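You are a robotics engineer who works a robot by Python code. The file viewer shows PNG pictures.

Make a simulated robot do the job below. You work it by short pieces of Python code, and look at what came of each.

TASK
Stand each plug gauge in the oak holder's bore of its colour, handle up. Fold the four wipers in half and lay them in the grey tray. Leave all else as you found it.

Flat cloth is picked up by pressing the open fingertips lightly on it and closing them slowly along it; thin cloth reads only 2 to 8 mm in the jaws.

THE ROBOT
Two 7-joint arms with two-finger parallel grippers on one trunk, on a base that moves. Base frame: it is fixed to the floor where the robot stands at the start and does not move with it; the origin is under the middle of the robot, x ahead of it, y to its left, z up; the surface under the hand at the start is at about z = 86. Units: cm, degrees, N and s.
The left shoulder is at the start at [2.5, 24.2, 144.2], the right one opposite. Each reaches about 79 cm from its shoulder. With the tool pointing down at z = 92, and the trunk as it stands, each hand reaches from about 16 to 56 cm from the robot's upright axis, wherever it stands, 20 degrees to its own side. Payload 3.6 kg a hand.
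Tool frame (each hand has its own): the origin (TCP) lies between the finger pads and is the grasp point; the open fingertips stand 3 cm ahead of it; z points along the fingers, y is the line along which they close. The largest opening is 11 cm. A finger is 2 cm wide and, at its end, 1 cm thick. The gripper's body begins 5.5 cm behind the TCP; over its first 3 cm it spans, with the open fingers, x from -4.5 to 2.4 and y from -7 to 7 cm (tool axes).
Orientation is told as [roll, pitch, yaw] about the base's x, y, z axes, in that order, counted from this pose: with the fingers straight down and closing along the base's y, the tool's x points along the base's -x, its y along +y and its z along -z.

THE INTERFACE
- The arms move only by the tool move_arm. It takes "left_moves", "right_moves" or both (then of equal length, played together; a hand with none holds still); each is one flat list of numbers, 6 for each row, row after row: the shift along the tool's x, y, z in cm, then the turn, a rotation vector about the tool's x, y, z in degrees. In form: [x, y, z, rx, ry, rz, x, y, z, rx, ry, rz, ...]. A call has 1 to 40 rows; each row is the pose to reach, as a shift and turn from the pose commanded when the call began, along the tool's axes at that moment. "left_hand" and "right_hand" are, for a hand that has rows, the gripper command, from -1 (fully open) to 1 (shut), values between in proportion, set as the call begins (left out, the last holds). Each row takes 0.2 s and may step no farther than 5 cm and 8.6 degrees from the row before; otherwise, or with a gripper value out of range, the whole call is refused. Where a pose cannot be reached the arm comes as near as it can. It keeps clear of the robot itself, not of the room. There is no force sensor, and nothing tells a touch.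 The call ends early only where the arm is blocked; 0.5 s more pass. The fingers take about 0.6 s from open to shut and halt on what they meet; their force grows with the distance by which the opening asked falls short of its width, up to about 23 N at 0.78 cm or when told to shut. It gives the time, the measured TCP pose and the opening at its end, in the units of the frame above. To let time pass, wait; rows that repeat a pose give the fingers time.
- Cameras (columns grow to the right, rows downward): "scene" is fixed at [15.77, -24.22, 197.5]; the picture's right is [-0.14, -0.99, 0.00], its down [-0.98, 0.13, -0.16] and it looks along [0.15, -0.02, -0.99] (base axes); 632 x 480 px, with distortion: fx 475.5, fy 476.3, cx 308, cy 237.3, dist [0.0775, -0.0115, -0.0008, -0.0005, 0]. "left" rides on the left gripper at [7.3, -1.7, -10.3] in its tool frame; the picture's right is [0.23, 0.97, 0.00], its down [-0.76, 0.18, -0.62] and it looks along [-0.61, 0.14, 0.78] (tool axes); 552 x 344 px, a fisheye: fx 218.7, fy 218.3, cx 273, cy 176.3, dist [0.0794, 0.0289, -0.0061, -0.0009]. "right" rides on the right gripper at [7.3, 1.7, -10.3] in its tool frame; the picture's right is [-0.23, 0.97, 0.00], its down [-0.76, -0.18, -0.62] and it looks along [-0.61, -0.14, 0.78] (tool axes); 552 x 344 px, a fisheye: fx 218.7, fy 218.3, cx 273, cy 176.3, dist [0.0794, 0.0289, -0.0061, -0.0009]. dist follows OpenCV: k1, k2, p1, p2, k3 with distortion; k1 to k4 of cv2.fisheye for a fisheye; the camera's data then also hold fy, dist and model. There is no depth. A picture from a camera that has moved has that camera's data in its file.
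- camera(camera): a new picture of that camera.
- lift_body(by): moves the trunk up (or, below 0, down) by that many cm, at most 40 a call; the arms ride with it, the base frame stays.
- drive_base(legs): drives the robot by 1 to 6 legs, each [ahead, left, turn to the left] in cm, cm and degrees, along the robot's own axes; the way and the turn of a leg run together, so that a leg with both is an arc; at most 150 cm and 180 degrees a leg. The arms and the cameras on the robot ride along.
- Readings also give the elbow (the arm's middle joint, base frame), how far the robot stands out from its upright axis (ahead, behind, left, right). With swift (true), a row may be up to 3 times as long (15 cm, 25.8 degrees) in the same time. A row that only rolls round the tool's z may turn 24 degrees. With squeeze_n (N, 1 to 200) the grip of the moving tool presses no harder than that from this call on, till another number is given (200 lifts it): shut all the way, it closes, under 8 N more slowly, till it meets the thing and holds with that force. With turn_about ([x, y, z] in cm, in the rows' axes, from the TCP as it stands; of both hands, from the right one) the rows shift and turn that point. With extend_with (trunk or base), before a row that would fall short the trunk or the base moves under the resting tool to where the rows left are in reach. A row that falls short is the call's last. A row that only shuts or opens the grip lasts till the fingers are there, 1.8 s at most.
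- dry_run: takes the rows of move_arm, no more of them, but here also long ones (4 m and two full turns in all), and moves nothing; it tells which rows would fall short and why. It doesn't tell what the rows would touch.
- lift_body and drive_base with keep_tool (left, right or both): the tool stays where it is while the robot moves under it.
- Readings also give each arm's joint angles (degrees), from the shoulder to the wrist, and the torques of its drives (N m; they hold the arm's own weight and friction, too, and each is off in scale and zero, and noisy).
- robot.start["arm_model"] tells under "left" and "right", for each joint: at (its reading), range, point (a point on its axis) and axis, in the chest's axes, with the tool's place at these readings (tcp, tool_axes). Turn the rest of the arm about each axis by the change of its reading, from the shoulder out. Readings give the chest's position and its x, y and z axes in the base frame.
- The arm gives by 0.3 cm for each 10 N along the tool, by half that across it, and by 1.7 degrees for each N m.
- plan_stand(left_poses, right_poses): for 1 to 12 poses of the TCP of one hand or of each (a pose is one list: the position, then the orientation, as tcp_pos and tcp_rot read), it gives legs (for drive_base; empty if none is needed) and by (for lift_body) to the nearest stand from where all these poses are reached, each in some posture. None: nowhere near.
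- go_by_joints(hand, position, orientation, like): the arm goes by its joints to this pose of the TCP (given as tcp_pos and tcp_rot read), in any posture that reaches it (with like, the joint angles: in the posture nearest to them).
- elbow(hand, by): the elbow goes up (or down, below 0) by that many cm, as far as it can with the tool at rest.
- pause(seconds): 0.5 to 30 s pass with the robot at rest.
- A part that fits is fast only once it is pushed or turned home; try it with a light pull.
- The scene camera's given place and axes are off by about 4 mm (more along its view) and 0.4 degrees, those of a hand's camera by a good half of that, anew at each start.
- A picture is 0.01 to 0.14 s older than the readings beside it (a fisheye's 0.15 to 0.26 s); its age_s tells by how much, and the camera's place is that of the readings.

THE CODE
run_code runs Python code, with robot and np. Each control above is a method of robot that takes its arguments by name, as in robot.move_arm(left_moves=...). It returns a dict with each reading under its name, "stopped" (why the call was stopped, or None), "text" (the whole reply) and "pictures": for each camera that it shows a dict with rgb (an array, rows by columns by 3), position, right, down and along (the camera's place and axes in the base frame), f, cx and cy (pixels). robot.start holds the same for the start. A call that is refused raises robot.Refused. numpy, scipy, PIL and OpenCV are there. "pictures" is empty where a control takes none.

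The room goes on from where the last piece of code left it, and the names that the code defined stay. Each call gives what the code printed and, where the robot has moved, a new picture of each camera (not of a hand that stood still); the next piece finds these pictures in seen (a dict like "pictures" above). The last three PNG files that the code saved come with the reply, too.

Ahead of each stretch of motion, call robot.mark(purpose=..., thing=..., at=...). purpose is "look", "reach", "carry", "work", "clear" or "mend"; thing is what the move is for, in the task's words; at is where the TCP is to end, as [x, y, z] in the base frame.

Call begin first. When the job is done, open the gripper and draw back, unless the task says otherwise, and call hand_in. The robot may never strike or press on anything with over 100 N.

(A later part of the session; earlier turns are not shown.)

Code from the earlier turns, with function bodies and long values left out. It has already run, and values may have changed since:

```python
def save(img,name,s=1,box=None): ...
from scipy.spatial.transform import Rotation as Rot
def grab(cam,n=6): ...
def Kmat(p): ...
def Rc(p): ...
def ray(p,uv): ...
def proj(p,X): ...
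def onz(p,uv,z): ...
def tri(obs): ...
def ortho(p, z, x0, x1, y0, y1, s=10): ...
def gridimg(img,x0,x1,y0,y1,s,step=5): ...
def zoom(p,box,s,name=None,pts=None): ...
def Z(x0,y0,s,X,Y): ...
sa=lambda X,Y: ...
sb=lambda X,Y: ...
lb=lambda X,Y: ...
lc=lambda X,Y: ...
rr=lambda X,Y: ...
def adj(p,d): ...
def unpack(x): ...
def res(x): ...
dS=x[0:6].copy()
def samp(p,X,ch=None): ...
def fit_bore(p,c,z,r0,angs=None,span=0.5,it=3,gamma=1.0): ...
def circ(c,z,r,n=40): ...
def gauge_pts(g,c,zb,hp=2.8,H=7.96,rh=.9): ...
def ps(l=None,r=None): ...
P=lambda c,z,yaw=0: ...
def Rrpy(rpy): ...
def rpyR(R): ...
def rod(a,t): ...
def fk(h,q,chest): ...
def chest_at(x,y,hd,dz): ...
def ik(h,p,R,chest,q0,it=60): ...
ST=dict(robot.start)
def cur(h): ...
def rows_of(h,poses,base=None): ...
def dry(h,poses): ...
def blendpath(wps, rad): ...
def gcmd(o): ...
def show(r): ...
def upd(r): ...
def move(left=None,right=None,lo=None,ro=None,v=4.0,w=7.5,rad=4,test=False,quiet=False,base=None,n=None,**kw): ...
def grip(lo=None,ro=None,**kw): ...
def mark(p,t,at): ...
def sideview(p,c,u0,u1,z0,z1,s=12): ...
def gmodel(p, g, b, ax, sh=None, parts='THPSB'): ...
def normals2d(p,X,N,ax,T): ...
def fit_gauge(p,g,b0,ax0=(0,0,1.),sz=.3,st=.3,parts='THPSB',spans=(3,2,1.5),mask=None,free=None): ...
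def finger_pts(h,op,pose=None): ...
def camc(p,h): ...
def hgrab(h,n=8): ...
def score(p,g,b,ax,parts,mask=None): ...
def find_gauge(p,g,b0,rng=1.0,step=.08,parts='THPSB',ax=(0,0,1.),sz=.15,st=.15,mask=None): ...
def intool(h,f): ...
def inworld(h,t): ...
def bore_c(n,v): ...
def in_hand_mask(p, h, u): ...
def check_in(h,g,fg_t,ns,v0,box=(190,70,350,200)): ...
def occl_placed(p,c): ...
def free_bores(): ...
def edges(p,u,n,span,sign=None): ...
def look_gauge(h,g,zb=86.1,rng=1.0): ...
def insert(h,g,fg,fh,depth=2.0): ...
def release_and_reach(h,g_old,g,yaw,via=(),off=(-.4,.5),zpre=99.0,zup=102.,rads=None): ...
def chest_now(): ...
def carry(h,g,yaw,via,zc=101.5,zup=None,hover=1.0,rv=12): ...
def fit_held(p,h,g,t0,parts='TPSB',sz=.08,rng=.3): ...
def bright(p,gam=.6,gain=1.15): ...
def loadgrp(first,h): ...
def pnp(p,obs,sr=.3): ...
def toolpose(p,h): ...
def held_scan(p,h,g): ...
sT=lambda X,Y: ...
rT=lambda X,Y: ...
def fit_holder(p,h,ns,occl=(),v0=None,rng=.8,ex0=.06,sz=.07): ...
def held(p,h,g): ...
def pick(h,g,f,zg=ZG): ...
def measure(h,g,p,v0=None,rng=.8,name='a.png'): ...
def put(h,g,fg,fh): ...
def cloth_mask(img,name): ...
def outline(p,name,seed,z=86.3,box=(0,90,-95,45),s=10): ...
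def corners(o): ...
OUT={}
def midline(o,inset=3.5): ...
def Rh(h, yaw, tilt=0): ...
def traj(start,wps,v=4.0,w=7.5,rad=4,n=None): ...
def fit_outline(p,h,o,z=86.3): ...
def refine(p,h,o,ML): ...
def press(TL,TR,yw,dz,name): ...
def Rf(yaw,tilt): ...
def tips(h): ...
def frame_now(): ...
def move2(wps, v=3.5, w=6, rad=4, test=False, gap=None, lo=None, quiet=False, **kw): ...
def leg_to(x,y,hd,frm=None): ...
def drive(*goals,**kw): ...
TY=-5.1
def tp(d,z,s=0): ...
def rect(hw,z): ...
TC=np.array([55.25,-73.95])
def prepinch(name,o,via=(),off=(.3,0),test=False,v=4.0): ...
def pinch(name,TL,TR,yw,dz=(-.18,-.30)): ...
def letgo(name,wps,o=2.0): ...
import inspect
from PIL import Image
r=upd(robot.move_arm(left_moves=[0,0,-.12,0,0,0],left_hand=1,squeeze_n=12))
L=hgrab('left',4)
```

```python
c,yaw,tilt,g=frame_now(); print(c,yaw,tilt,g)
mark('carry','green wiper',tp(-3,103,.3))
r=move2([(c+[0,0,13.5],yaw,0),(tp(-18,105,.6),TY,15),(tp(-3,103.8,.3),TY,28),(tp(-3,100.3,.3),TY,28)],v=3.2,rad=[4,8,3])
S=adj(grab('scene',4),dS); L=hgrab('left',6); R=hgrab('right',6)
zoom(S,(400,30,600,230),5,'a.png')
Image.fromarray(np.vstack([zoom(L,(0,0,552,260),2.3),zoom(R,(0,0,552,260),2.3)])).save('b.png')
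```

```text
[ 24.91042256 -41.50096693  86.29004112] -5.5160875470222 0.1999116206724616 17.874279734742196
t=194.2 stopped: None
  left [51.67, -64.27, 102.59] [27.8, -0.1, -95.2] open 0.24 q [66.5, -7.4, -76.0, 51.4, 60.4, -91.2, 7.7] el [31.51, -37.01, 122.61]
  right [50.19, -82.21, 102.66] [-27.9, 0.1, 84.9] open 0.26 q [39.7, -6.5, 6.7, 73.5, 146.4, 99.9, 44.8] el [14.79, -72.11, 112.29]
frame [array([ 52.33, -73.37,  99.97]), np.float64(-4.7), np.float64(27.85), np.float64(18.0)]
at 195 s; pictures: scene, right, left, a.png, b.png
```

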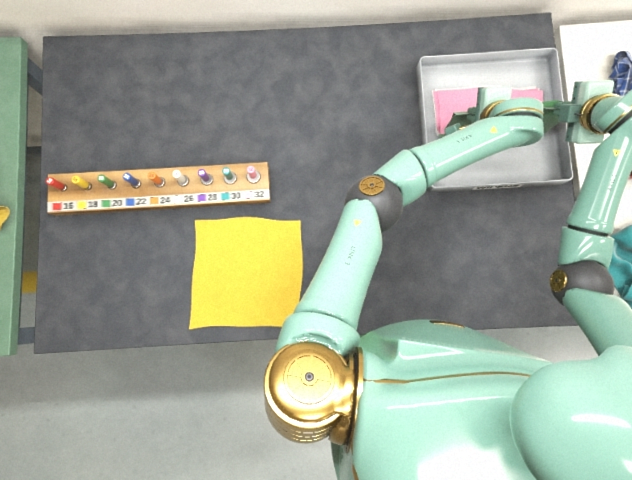

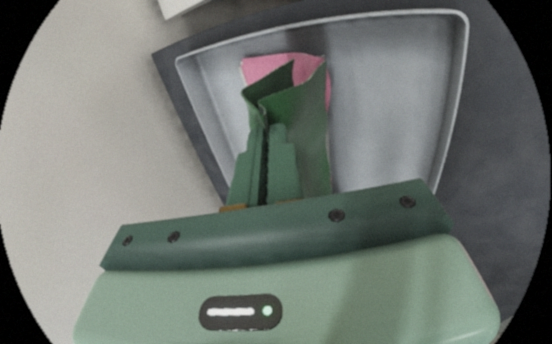

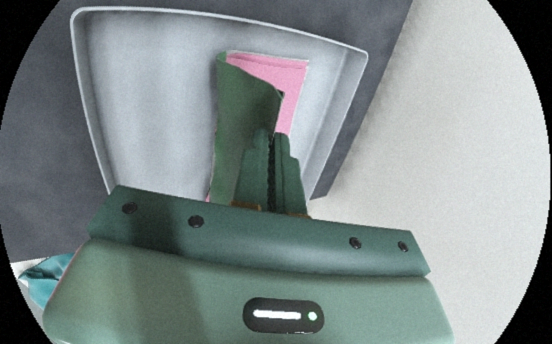

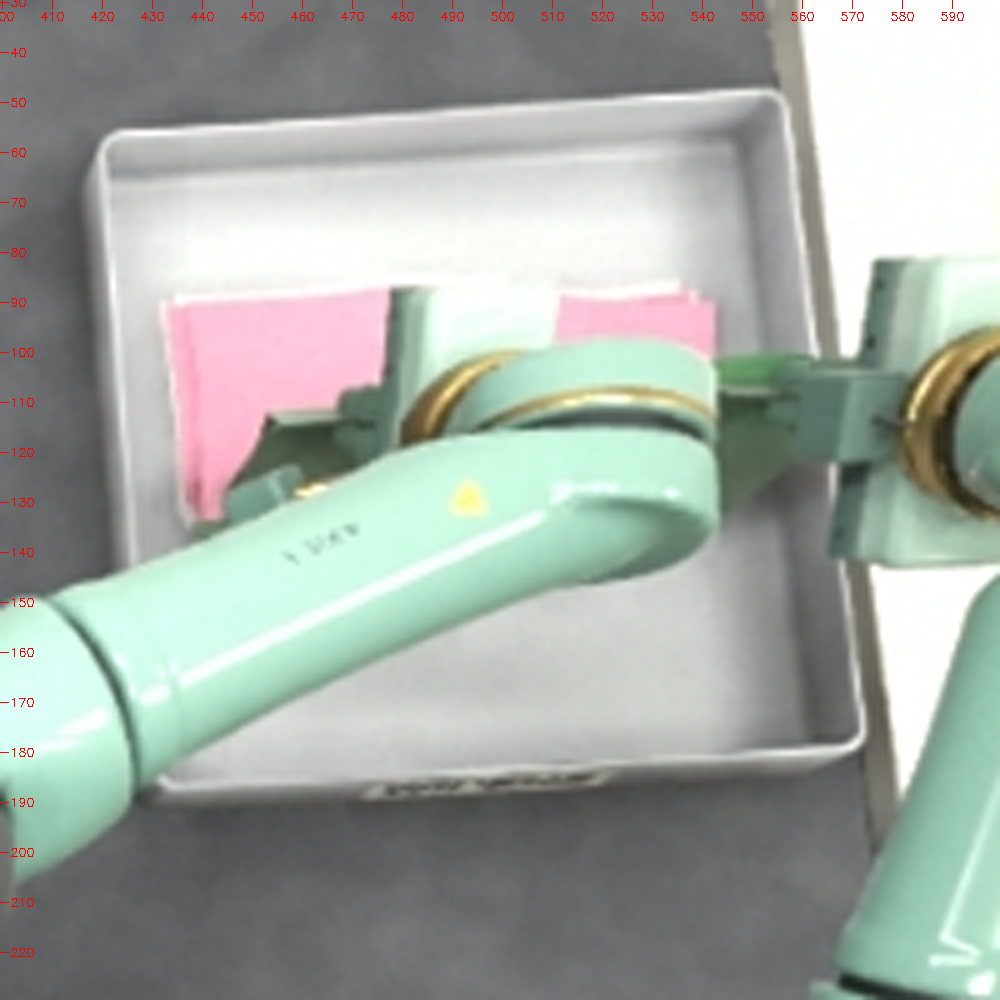

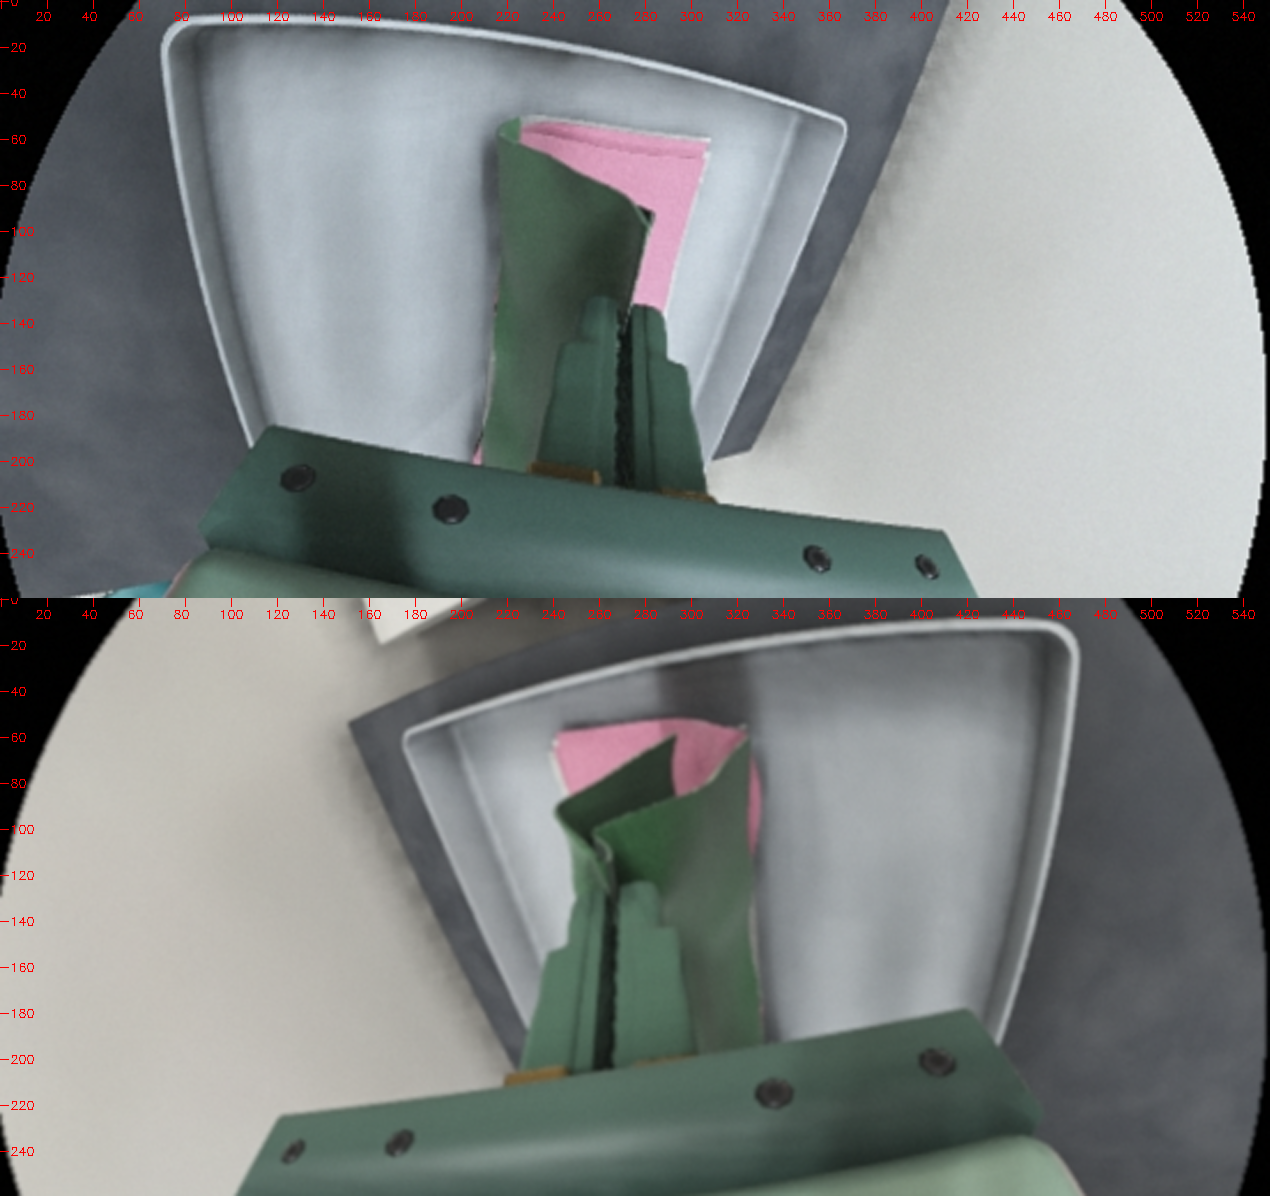

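```python
print(frame_now(), ST['left_opening'], ST['right_opening'])
S=adj(grab('scene',4),dS); L=hgrab('left',6); R=hgrab('right',6)
Rt=Rot.from_euler('z',TY,degrees=True).as_matrix()
def td(p): 
    q=Rt.T@(np.array(p)-np.r_[TC,0]); return np.round(q,2)
for z in (87,88,89,90):
    print(z,'L corner',td(onz(L,(225,51),z)),td(onz(L,(216,58),z)),'L mid',td(onz(L,(213,160),z)),'R near corner',td(onz(R,(324,56),z)),'R far corner',td(onz(R,(293,59),z)),'R mid',td(onz(R,(330,180),z)))
Image.fromarray(np.hstack([zoom(L,(190,30,320,150),5),zoom(R,(220,30,350,150),5)])).save('a.png')
move2([(tp(-3.4,99,.3),TY,28),(tp(-8,93.2,.3),TY,22),(tp(-12,88.8,.3),TY,15)],v=1.8,rad=[1,3],test=True)
```

```text
(array([ 52.32540117, -73.37041   ,  99.97248413]), np.float64(-4.70124082944236), np.float64(27.848689062145628), np.float64(17.998529911751806)) 0.24 0.26
87 L corner [-2.59 12.73 87.  ] [-3.49 11.88 87.  ] L mid [-2.61 -1.94 87.  ] R near corner [ -3.36 -11.44  87.  ] R far corner [  0.31 -11.47  87.  ] R mid [-2.35  6.33 87.  ]
88 L corner [-2.91 12.89 88.  ] [-3.77 12.08 88.  ] L mid [-2.93 -1.17 88.  ] R near corner [ -3.67 -11.62  88.  ] R far corner [ -0.15 -11.65  88.  ] R mid [-2.71  5.41 88.  ]
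89 L corner [-3.23 13.05 89.  ] [-4.06 12.27 89.  ] L mid [-3.25 -0.41 89.  ] R near corner [ -3.99 -11.8   89.  ] R far corner [ -0.62 -11.83  89.  ] R mid [-3.06  4.49 89.  ]
90 L corner [-3.56 13.2  90.  ] [-4.34 12.47 90.  ] L mid [-3.57  0.36 90.  ] R near corner [ -4.3  -11.98  90.  ] R far corner [ -1.09 -12.01  90.  ] R mid [-3.42  3.57 90.  ]
rows 11 every row is in reach
at 195 s; pictures: scene, a.png
```

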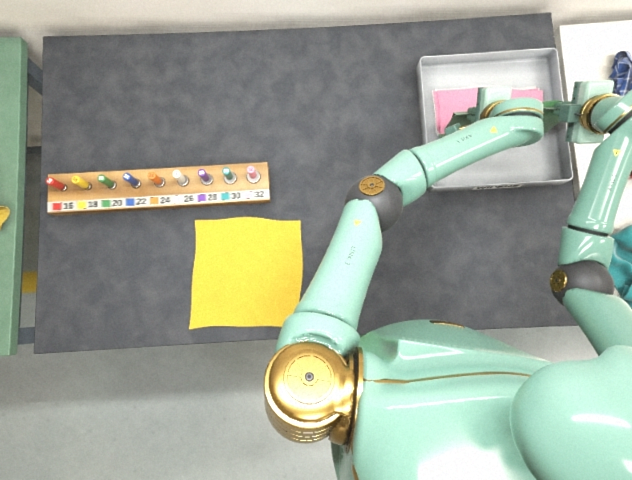

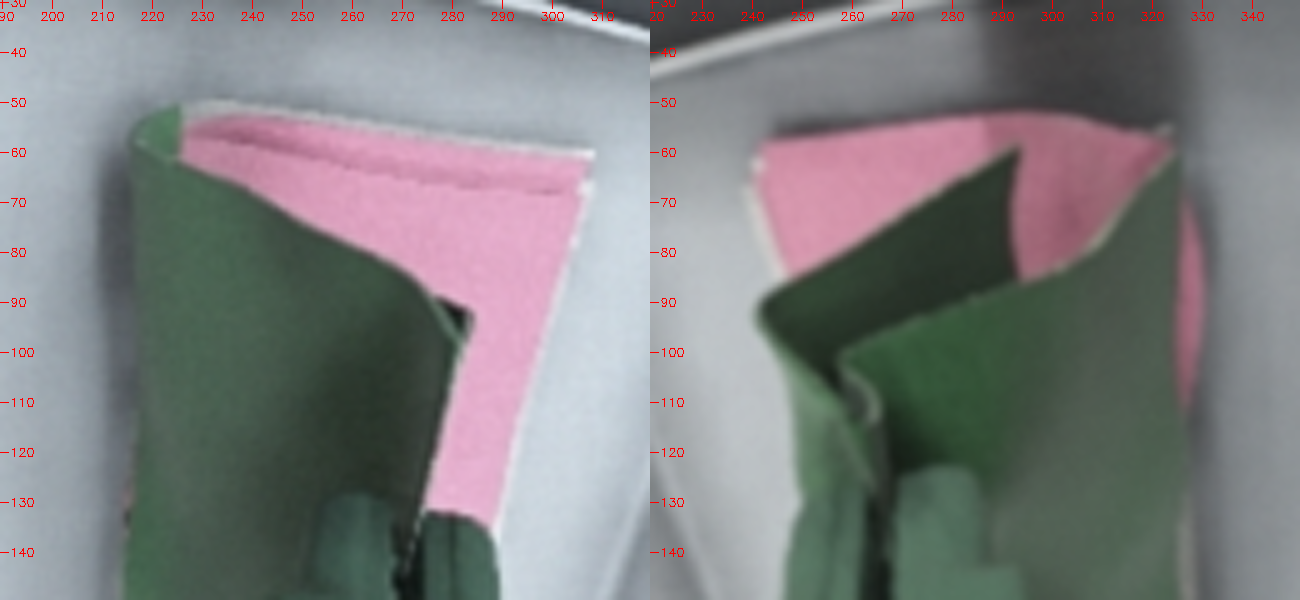

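```python
mark('carry','green wiper',tp(-11.7,88.7,.2)+[-1,0,2.8])
r=move2([(tp(-2.3,101.6,.25),TY,28),(tp(-.7,101.3,.2),TY,28),(tp(-1.1,99.5,.2),TY,28),(tp(-6.7,93.9,.2),TY,25),(tp(-11.6,88.7,.2),TY,20)],v=1.5,rad=[.8,.8,1,3])
S=adj(grab('scene',4),dS); L=hgrab('left',6); R=hgrab('right',6)
zoom(S,(400,30,600,230),5,'a.png')
Image.fromarray(np.vstack([zoom(L,(100,0,480,230),3.2),zoom(R,(80,0,460,230),3.2)])).save('b.png'); print(td(tips('left')),td(tips('right')))
```

```text
t=198.4 stopped: None
  left [43.43, -63.71, 91.58] [19.9, 0.2, -95.0] open 0.24 q [55.2, -8.5, -81.1, 51.2, 57.6, -86.2, 11.6] el [28.2, -36.72, 117.19]
  right [41.91, -81.63, 91.59] [-19.9, -0.1, 85.1] open 0.26 q [25.1, -6.8, 8.9, 77.6, 147.2, 96.2, 43.0] el [8.61, -70.4, 107.72]
frame [array([ 43.69, -72.75,  88.76]), np.float64(-4.85), np.float64(19.9), np.float64(17.99)]
[-11.66   9.16  88.76] [-11.58  -8.83  88.77]
at 198 s; pictures: scene, right, left, a.png, b.png
```

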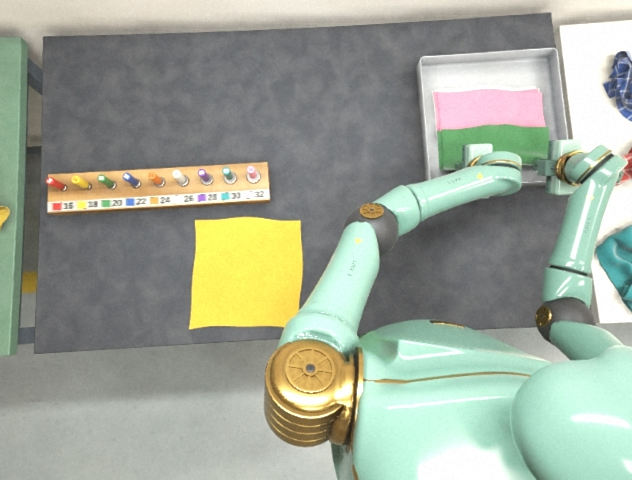

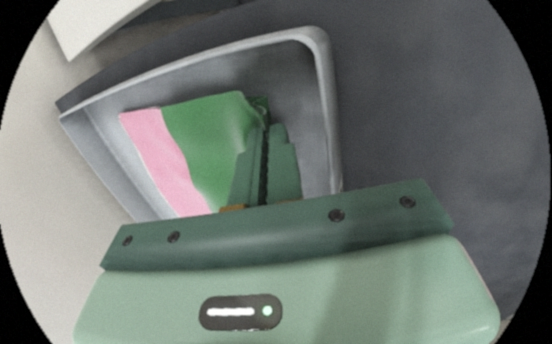

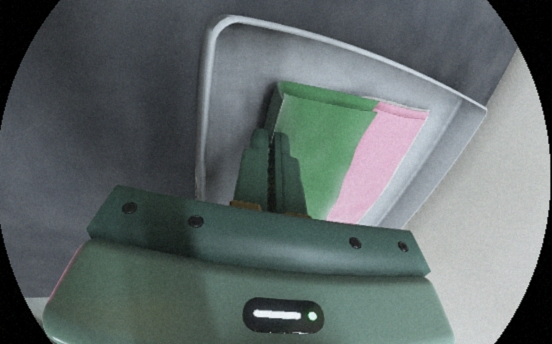

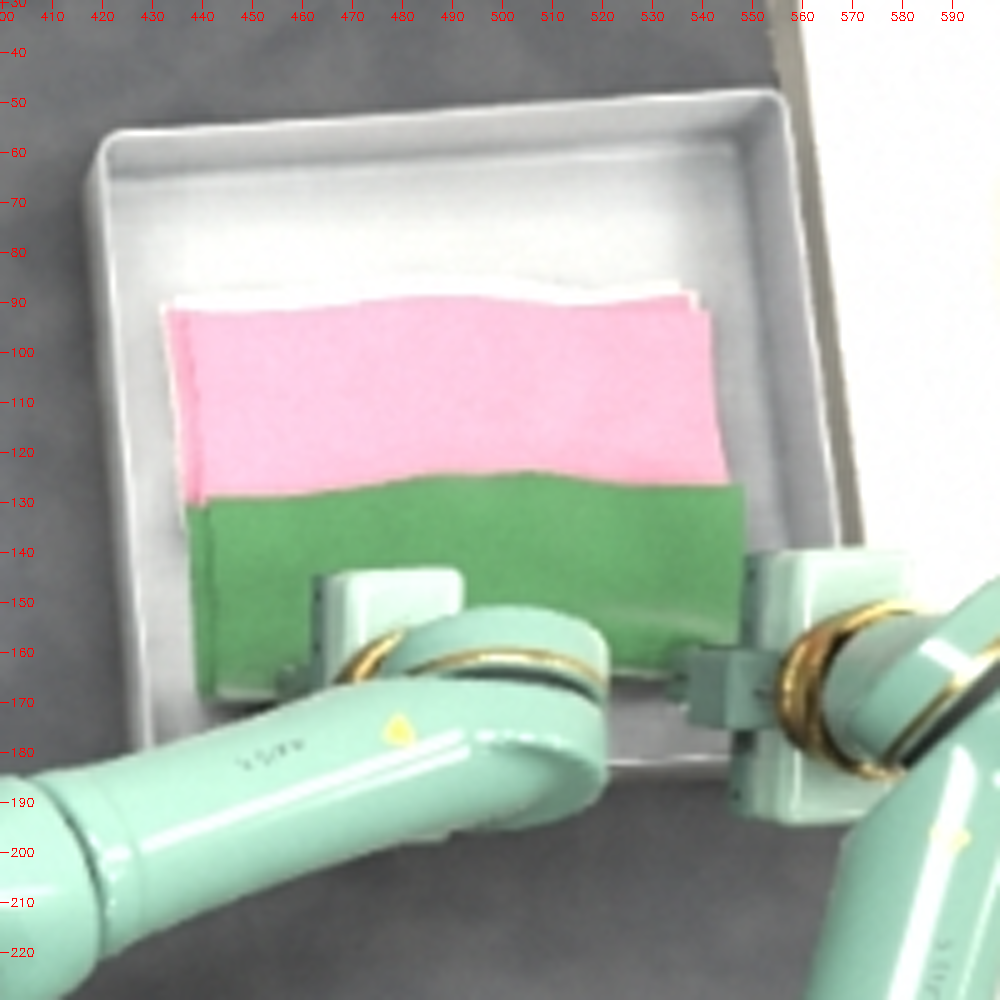

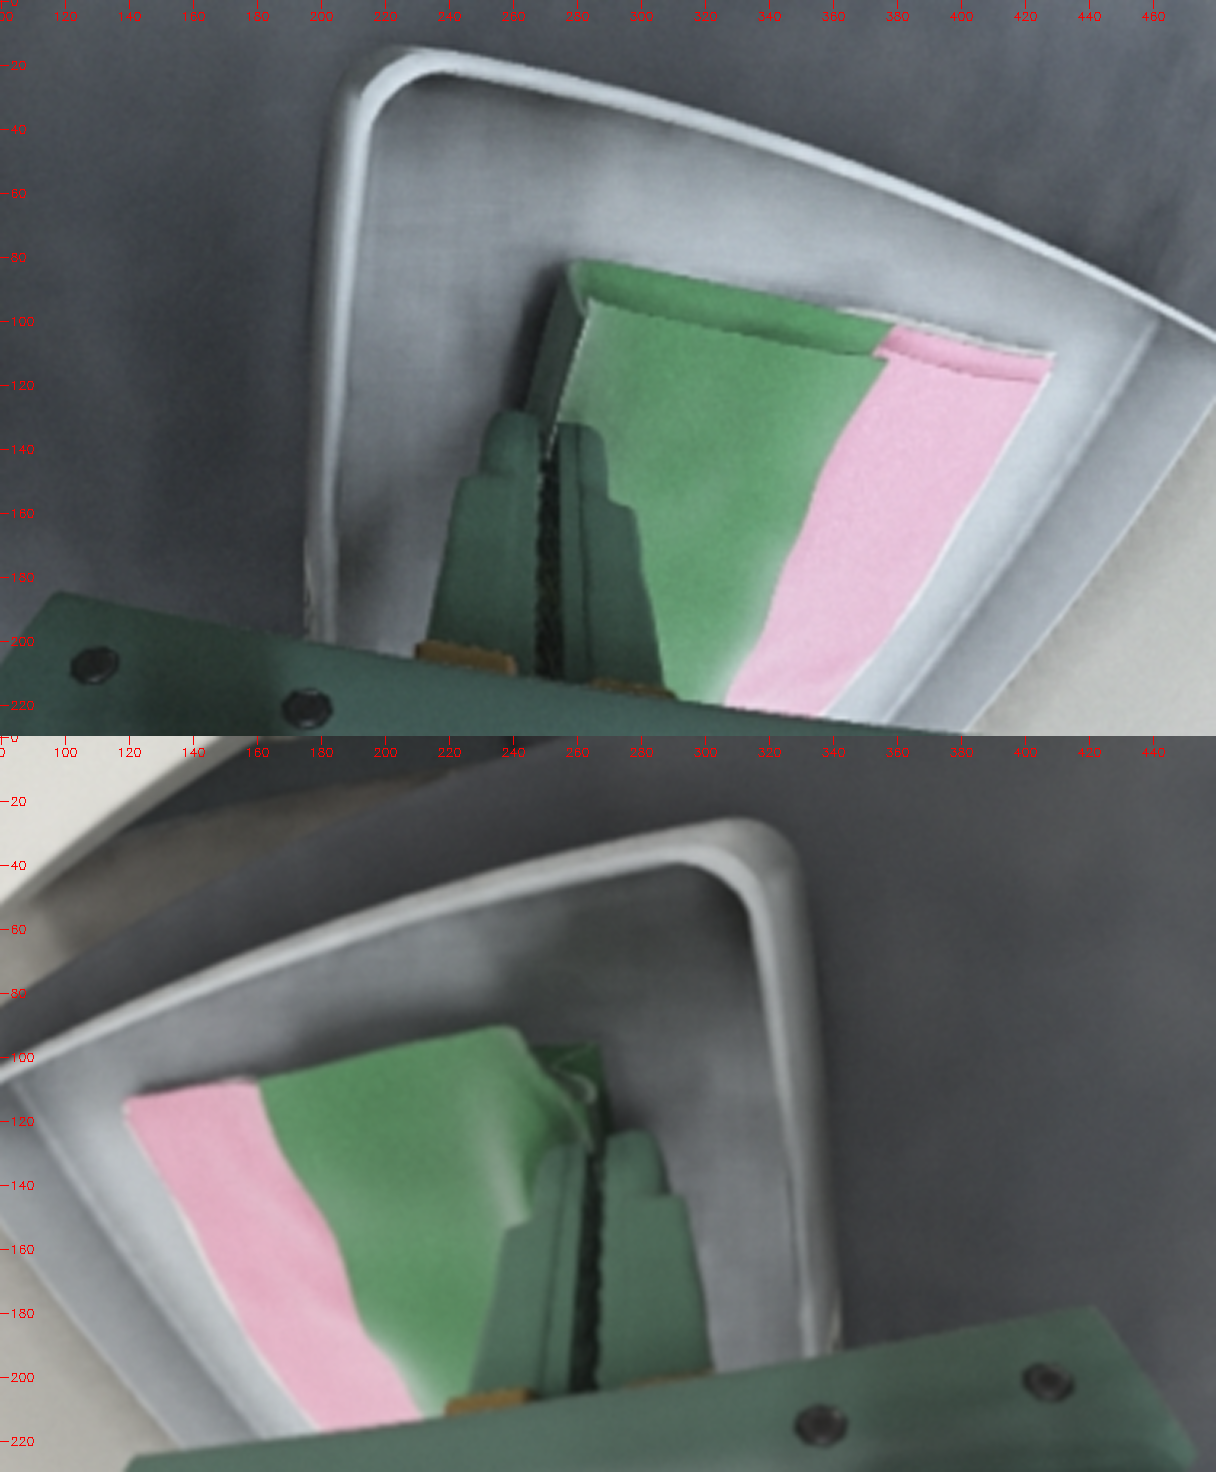

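```python
S11=adj(grab('scene',8),dS)
oy=outline(S11,'yellow',(27,-11)); print(np.round(corners(oy),2)); print(np.round(corners(OUT['yellow']),2))
MLy=midline(oy); print(MLy, midline(OUT['yellow']))
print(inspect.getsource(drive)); print({k:ST[k] for k in ST if 'base' in k or 'out' in k or 'chest' in k})
zoom(S11,(180,205,320,340),7,'a.png',proj(S11,np.c_[oy[::8],np.full(len(oy[::8]),86.3)]))
```

```text
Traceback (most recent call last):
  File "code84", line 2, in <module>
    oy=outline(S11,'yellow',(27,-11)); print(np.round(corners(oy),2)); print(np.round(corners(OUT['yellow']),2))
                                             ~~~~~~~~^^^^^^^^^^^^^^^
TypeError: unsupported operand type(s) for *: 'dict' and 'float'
at 198 s; pictures: none, as the robot has not moved
```

```python
print(corners(oy)); print(corners(OUT['yellow']))
MLy=midline(oy); print(MLy); print(midline(OUT['yellow']))
print({k:ST[k] for k in ST if 'base' in k or 'out' in k or 'chest' in k})
zoom(S11,(180,205,320,340),7,'a.png',proj(S11,np.c_[oy[::8],np.full(len(oy[::8]),86.3)]))
```

```text
{'fl': array([40.95, -0.95]), 'fr': array([ 37.45, -25.65]), 'nr': array([ 16.05, -21.85]), 'nl': array([16.15,  2.55])}
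{'fl': array([40.95, -0.95]), 'fr': array([ 37.55, -25.65]), 'nr': array([ 12.95, -22.05]), 'nl': array([16.15,  2.55])}
{'left': array([28.49257981, -2.77096128]), 'right': array([ 26.44904656, -21.19038222]), 'yaw': np.float64(-6.586201968734921), 'c': {'fl': array([40.95, -0.95]), 'fr': array([ 37.45, -25.65]), 'nr': array([ 16.05, -21.85]), 'nl': array([16.15,  2.55])}}
{'left': array([28.51664893, -2.76531636]), 'right': array([ 25.73591802, -21.03137781]), 'yaw': np.float64(-7.9019504695067635), 'c': {'fl': array([40.95, -0.95]), 'fr': array([ 37.55, -25.65]), 'nr': array([ 12.95, -22.05]), 'nl': array([16.15,  2.55])}}
{'stands out': [57.0, 31.0, 30.0, 34.0], 'chest position': [-1.83, -45.75, 135.26], 'chest axes': [[0.963, -0.2665, -0.0404], [0.2668, 0.9638, 0.0001], [0.0389, -0.0109, 0.9992]], "left joints allow a turn about the tool's z of": [190.0, -170.0], "right joints allow a turn about the tool's z of": [20.0, -230.0]}
at 198 s; pictures: a.png
```

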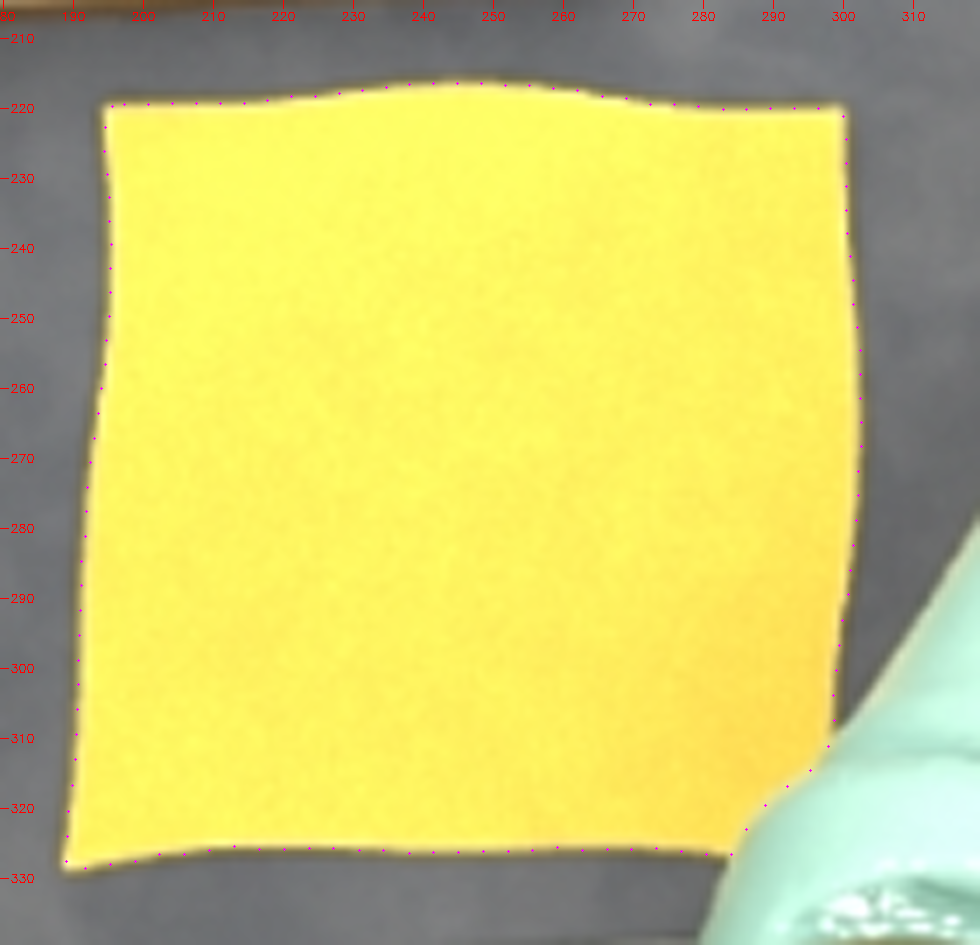

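```python
MLy=midline(OUT['yellow']); cy=np.r_[(MLy['left']+MLy['right'])/2+[.3,0],0]
SY=(-1.2,-16.5,-15.7); now=ST['robot x, y, heading']; sh=np.r_[SY[0]-now[0],SY[1]-now[1],0]
end=cy-sh+[0,0,94.5]; print(end)
wps=[(tp(-12.7,90.5,.2),TY,19),(tp(-15.5,96,1),TY,13),(end,MLy['yaw'],0)]
mark('clear','green wiper',end+[0,0,3])
r=upd(robot.move_arm(left_moves=[0.]*6,right_moves=[0.]*6,left_hand=gcmd(2.0),right_hand=gcmd(2.0),squeeze_n=200))
r=move2(wps,v=3.0,rad=[1.5,5])
S=adj(grab('scene',6),dS); zoom(S,(400,30,600,230),5,'a.png')
```

```text
[ 25.56628348 -40.68834709  94.5       ]
t=202.9 stopped: None
  left [26.81, -31.66, 97.5] [0.2, -0.1, -97.9] open 2.04 q [36.8, 55.6, -73.3, 134.1, 81.5, -107.3, 26.2] el [24.5, -2.89, 119.21]
  right [24.39, -49.51, 97.5] [-0.2, 0.4, 82.2] open 1.97 q [17.2, -5.1, -53.8, 104.9, 117.2, 162.0, 67.8] el [4.2, -67.19, 105.8]
frame [array([ 25.61, -40.6 ,  94.5 ]), np.float64(-7.72), np.float64(0.2), np.float64(18.03)]
at 203 s; pictures: scene, right, left, a.png
```

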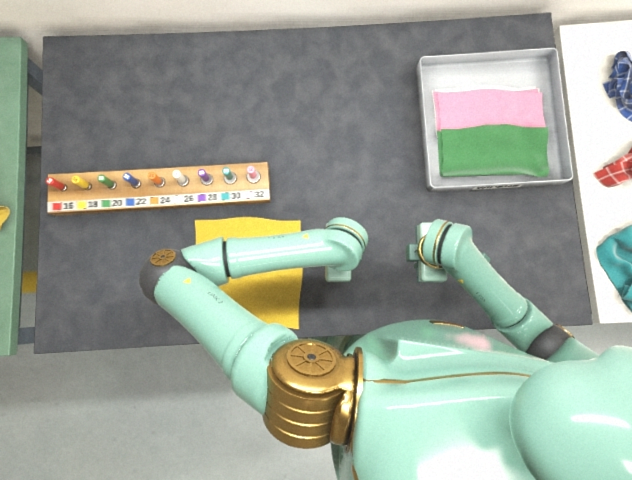

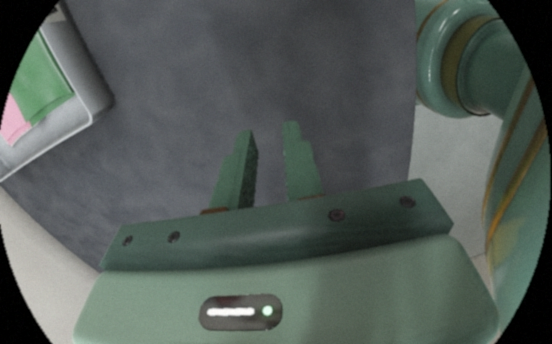

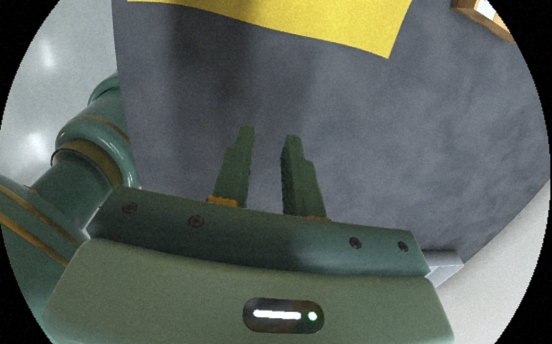

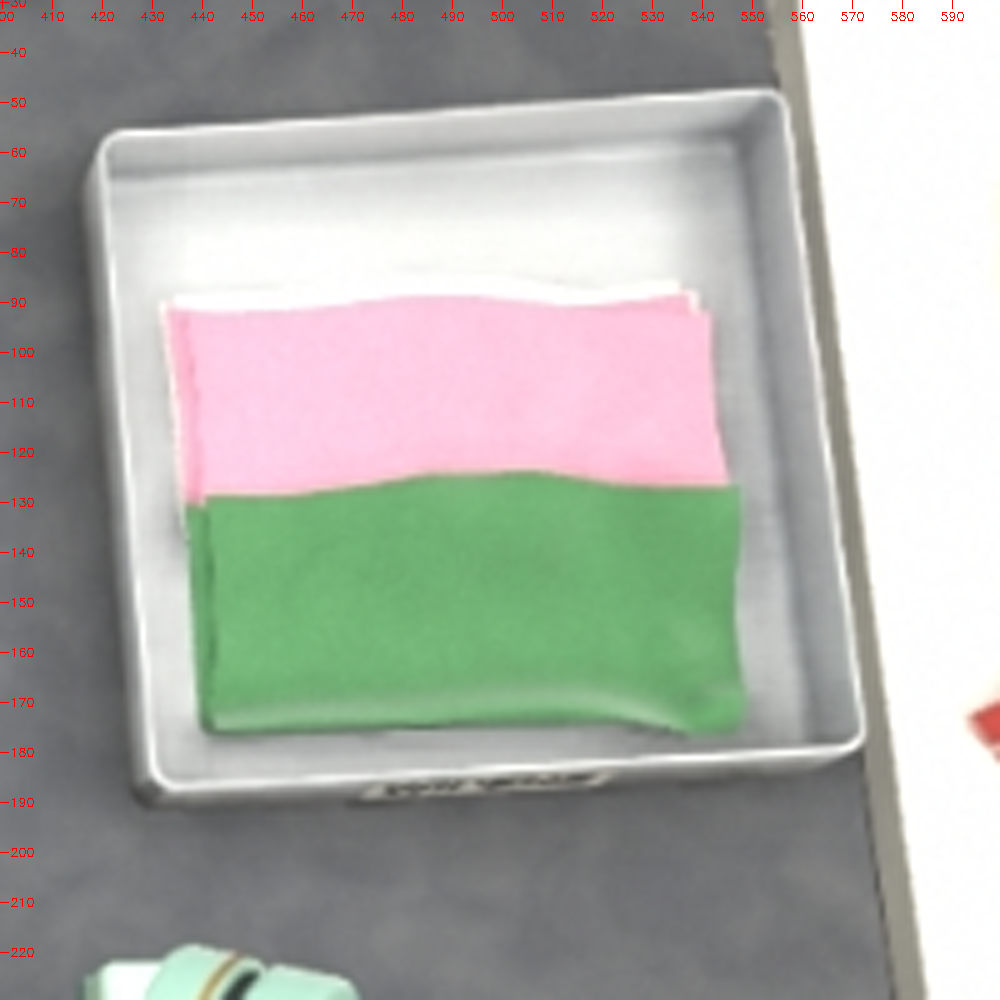

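```python
mark('reach','yellow wiper',np.r_[MLy['left'],97.5])
r=drive(SY)
print(frame_now())
res=prepinch('yellow',OUT['yellow'],v=2.0); print(res)
```

```text
legs [[-6.  28.2  0. ]] -> [-1.41, -16.64, -15.7] t 206.5 None
(array([ 27.52349207, -11.95945797,  94.44005712]), np.float64(-7.887263344021773), np.float64(0.19854668380491078), np.float64(18.015961467327354))
{'left': array([28.51664893, -2.76531636]), 'right': array([ 25.73591802, -21.03137781]), 'yaw': np.float64(-7.9019504695067635), 'c': {'fl': array([40.95, -0.95]), 'fr': array([ 37.55, -25.65]), 'nr': array([ 12.95, -22.05]), 'nl': array([16.15,  2.55])}}
t=207.8 stopped: None
  left [28.72, -2.75, 93.46] [0.1, 0.1, -97.8] open 5.23 q [32.4, 54.3, -74.2, 128.4, 73.8, -101.0, 21.1] el [25.5, 25.5, 117.7]
  right [26.11, -21.1, 93.48] [0.0, -0.1, 81.8] open 5.16 q [13.8, -4.2, -52.7, 100.4, 130.7, 143.3, 81.0] el [4.22, -38.5, 105.11]
frame [array([ 27.42, -11.92,  90.47]), np.float64(-8.11), np.float64(0.05), np.float64(18.53)]
left offset [ 0.12 -0.12 -0.13  0.03] 93 0.19 pinch [28.63 -2.88]
right offset [ 0.15  0.09 -0.22  0.05] 79 0.24 pinch [ 25.9  -20.94]
[7.91, 3.76, 3.79, 4.7, -0.08, 0.08, -0.09] [5.85, -6.23, 0.64, 5.74, -0.15, 0.03, 0.03]
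(array([28.62923187, -2.8821269 , 86.17274915]), array([ 25.89638791, -20.94044177,  86.08029019]), np.float64(-7.9019504695067635))
at 208 s; pictures: scene, right, left, a.png
```

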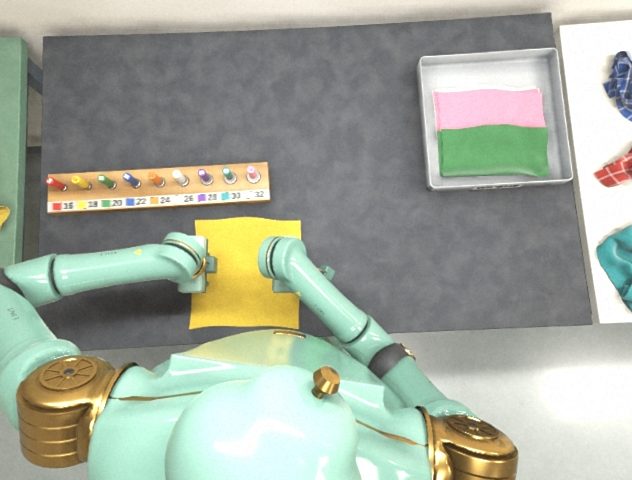

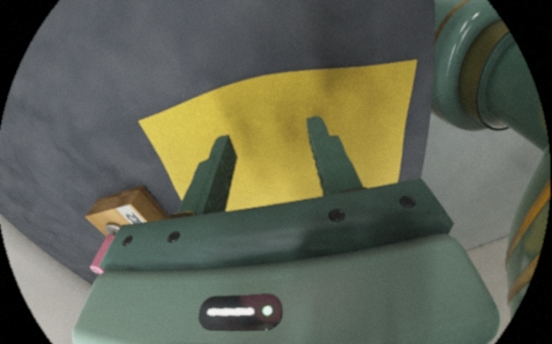

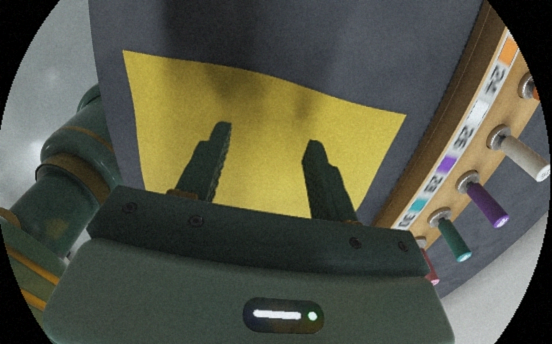

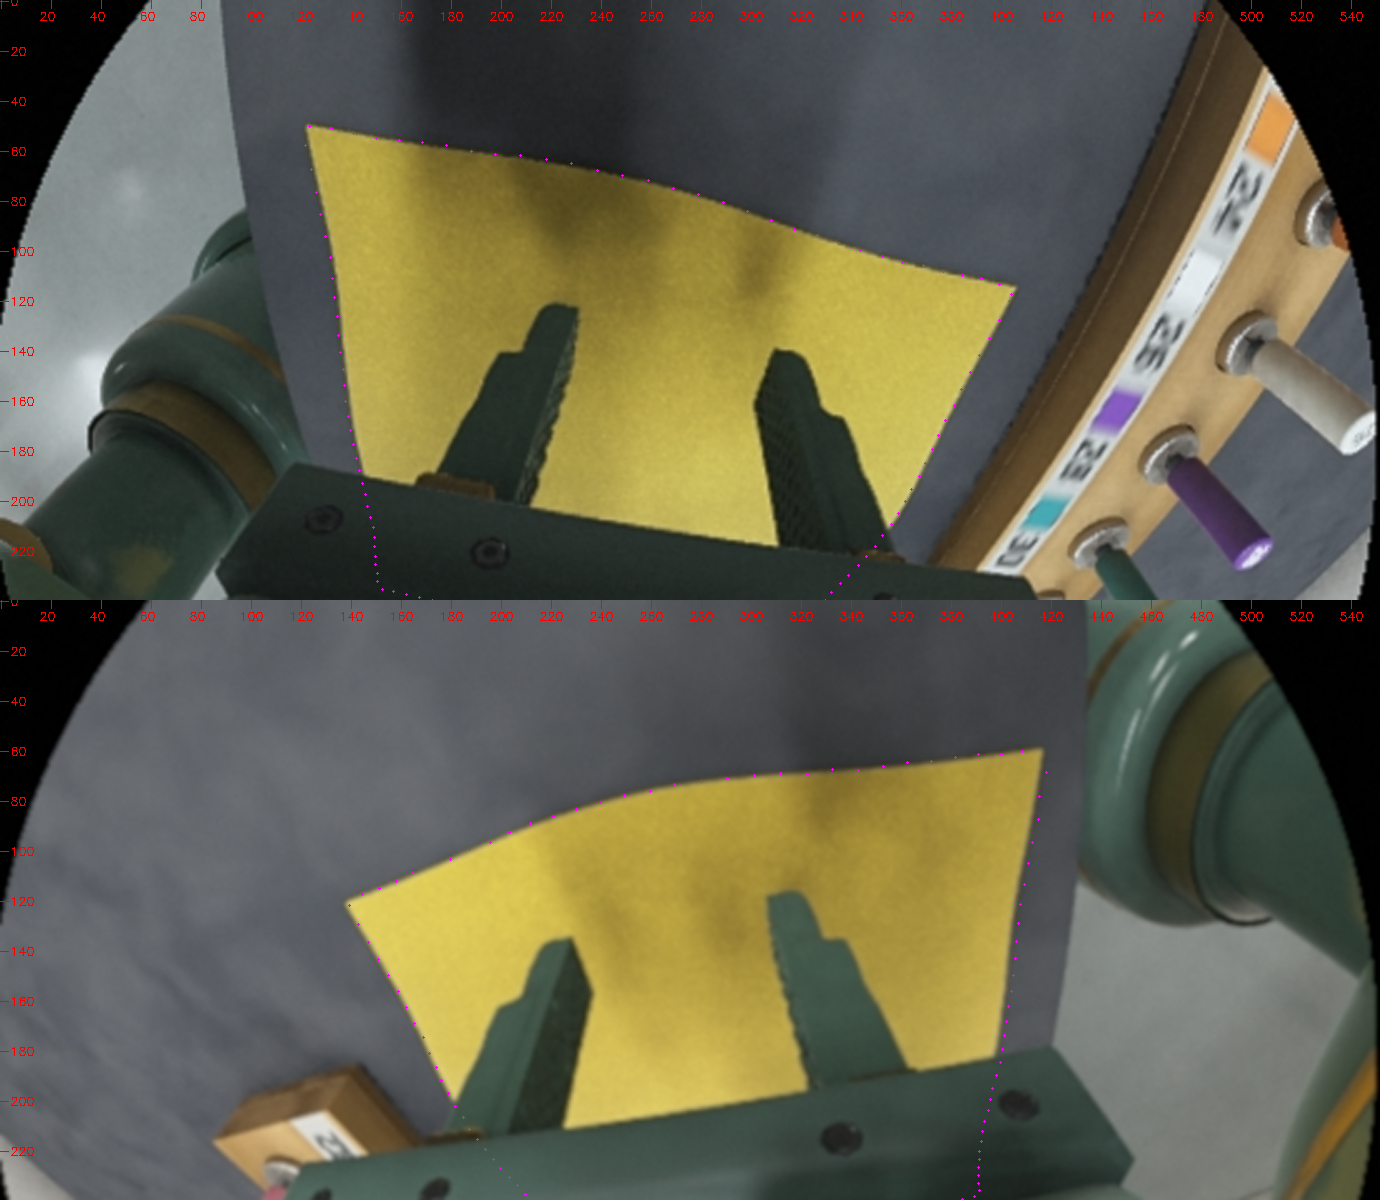

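```python
TL,TR,yw=res; TL[2]=86.3; TR[2]=86.28
dz=(-.31,-.33)
r=press(TL,TR,yw,dz,'yellow')
e=[r['left_tcp_pos'][2]-(TL[2]+3+dz[0]),r['right_tcp_pos'][2]-(TR[2]+3+dz[1])]
if min(e)>.15:
    mark('work','yellow wiper',TL+[0,0,3]); c=[float(np.clip(t-a,-.3,.2)) for a,t in zip(e,(.33,.29))]; c=[a if abs(a)>.05 else 0. for a in c]; print(c)
    r=upd(robot.move_arm(left_moves=[0,0,c[0],0,0,0],right_moves=[0,0,c[1],0,0,0],left_hand=1,right_hand=1,squeeze_n=7.5)); show(r)
    r=upd(robot.pause(seconds=float(max(.5,max(r['left_opening'],r['right_opening'])/1.0+.1)))); show(r)
L=hgrab('left',6); R=hgrab('right',6)
Image.fromarray(np.vstack([zoom(L,(80,40,460,230),3.3),zoom(R,(80,40,460,230),3.3)])).save('a.png')
```

```text
t=209.1 stopped: None
  left [28.6, -3.03, 89.34] [0.4, 0.0, -97.8] open 5.23 q [28.8, 51.3, -75.2, 121.2, 66.3, -94.3, 16.2] el [24.59, 24.6, 116.11]
  right [25.87, -20.95, 89.22] [-0.2, 0.0, 82.4] open 5.16 q [11.8, -3.7, -52.9, 93.6, 139.7, 128.0, 90.1] el [3.08, -38.49, 104.91]
aim [28.63 -2.88 88.99] [ 25.9  -20.94  88.95]
held off by 0.35 0.27 [4.54, 4.62, 1.61, 2.83, 0.2, 0.03, -0.04] [4.43, -4.51, 0.59, 4.37, -0.19, 0.04, 0.07]
[0.0, 0.0]
t=214.0 stopped: None
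  left [28.71, -3.02, 89.31] [0.3, -0.1, -98.1] open 1.73 q [28.9, 51.3, -75.2, 121.0, 66.7, -94.3, 15.7] el [24.69, 24.6, 116.11]
  right [25.89, -20.92, 89.23] [0.2, -0.1, 82.1] open 0.24 q [11.7, -4.0, -52.6, 93.5, 139.4, 128.5, 89.7] el [3.12, -38.29, 104.93]
t=215.8 stopped: None
  left [28.57, -2.99, 89.33] [0.1, -0.2, -98.0] open 0.26 q [28.8, 51.4, -75.2, 121.2, 66.7, -94.1, 15.8] el [24.6, 24.71, 116.09]
  right [25.87, -20.93, 89.23] [0.2, -0.2, 82.6] open 0.26 q [11.7, -3.9, -52.5, 93.6, 139.6, 128.3, 89.3] el [3.11, -38.39, 104.91]
at 216 s; pictures: scene, right, left, a.png
```

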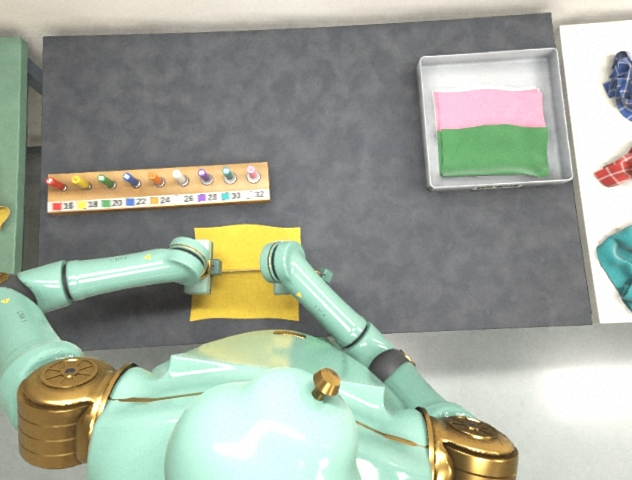

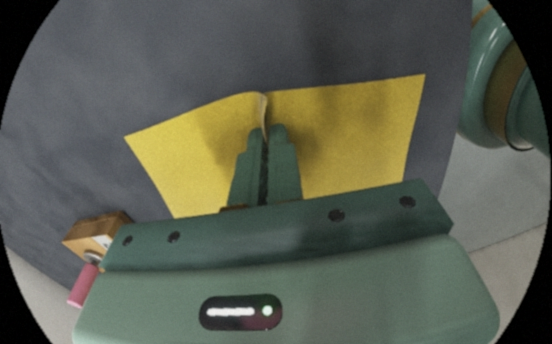

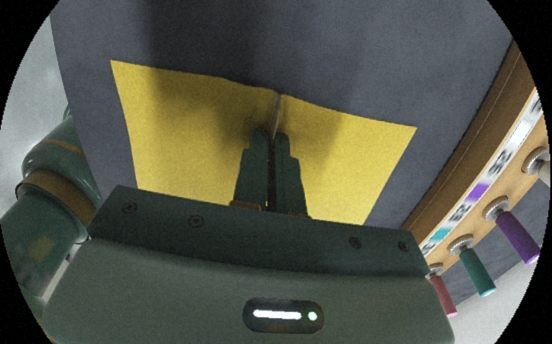

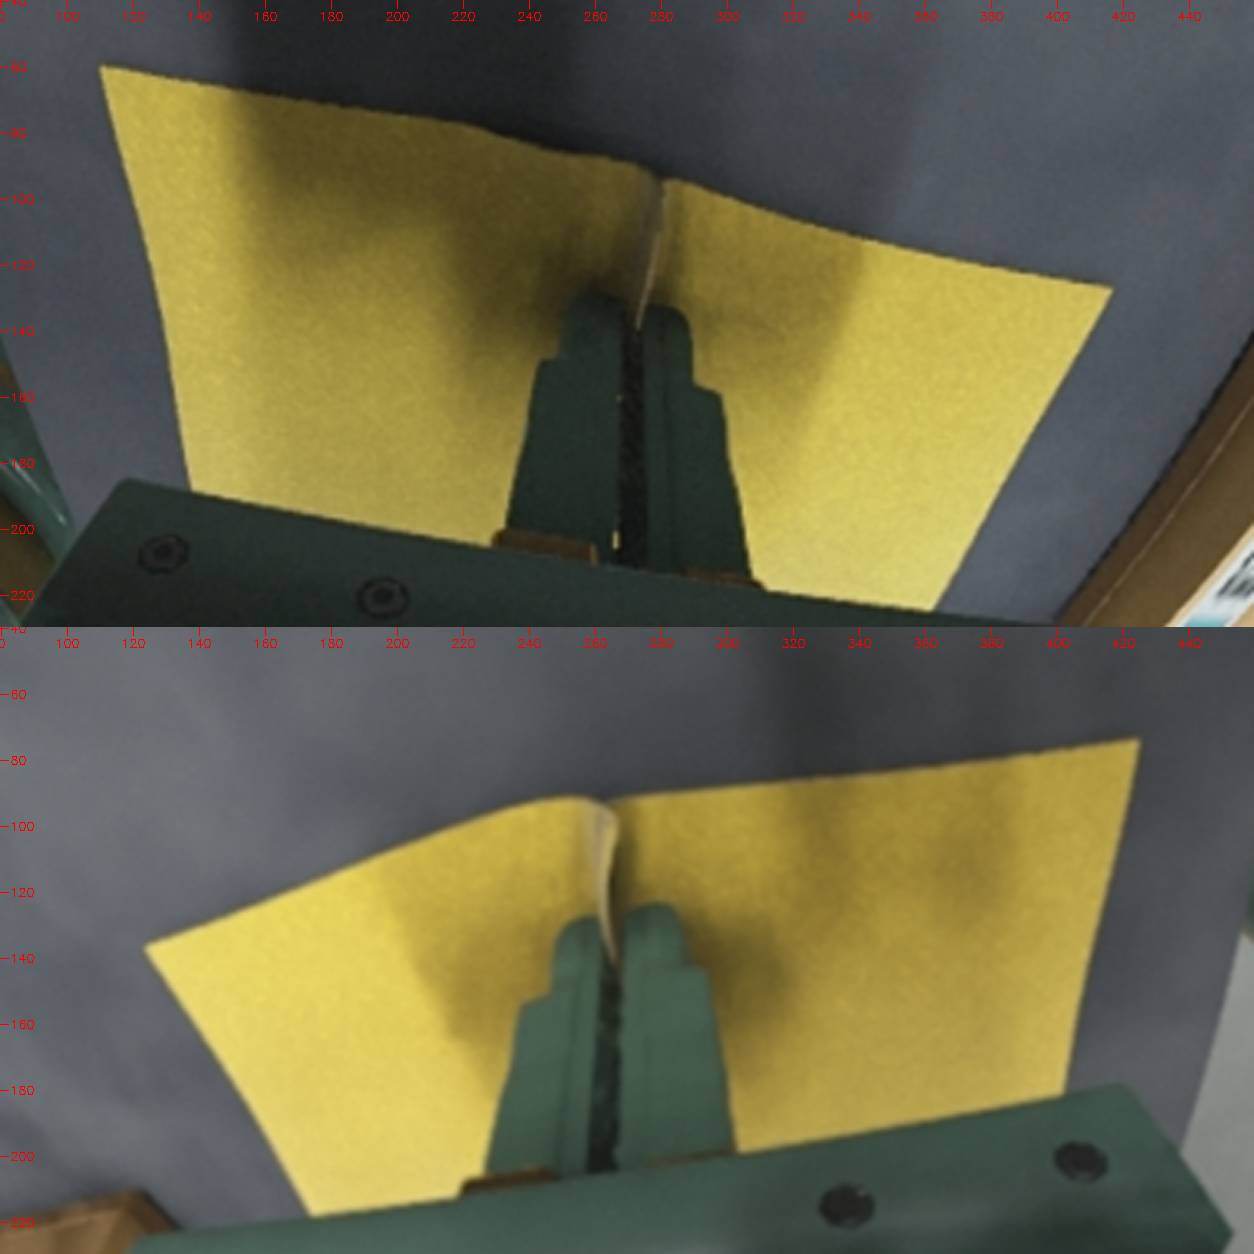

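```python
c,yaw,tilt,g=frame_now(); print(c,yaw,tilt,g)
mark('carry','yellow wiper',tp(-1,101,.2)+[-1.4,0,2.6])
r=move2([(c+[0,0,13],yaw,0),(c+[3,-5,17],TY-1,7)],v=3.0,rad=[3])
L=hgrab('left',6); R=hgrab('right',6)
Image.fromarray(np.vstack([zoom(L,(80,0,460,230),3.),zoom(R,(80,0,460,230),3.)])).save('a.png')
if r is not None and min(r['left_opening'],r['right_opening'])>.12:
    r=drive((-3.06,-45.3,-15.7)); print(frame_now(),r['left_opening'],r['right_opening'])
```

```text
[ 27.21734581 -11.95968266  86.2800297 ] -8.60952482942681 -0.05102790958269935 18.121368333946005
t=218.2 stopped: None
  left [30.92, -7.91, 105.94] [6.7, 0.2, -96.2] open 0.24 q [54.7, 47.3, -75.6, 139.6, 99.8, -124.7, 49.0] el [32.4, 20.8, 121.5]
  right [28.9, -25.91, 106.1] [-7.0, 0.4, 83.6] open 0.24 q [42.9, 9.2, -64.0, 117.4, 144.2, 165.3, 85.7] el [15.09, -48.9, 112.31]
frame [array([ 30.27, -16.95, 103.04]), np.float64(-6.35), np.float64(6.85), np.float64(18.15)]
legs [[  6.2 -28.    0. ]] -> [-3.23, -45.03, -15.7] t 222.0 None
(array([ 28.59476948, -45.31702167, 103.02146335]), np.float64(-6.2487796696888855), np.float64(6.849512374780233), np.float64(18.07617754837272)) 0.24 0.24
at 222 s; pictures: scene, right, left, a.png
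```

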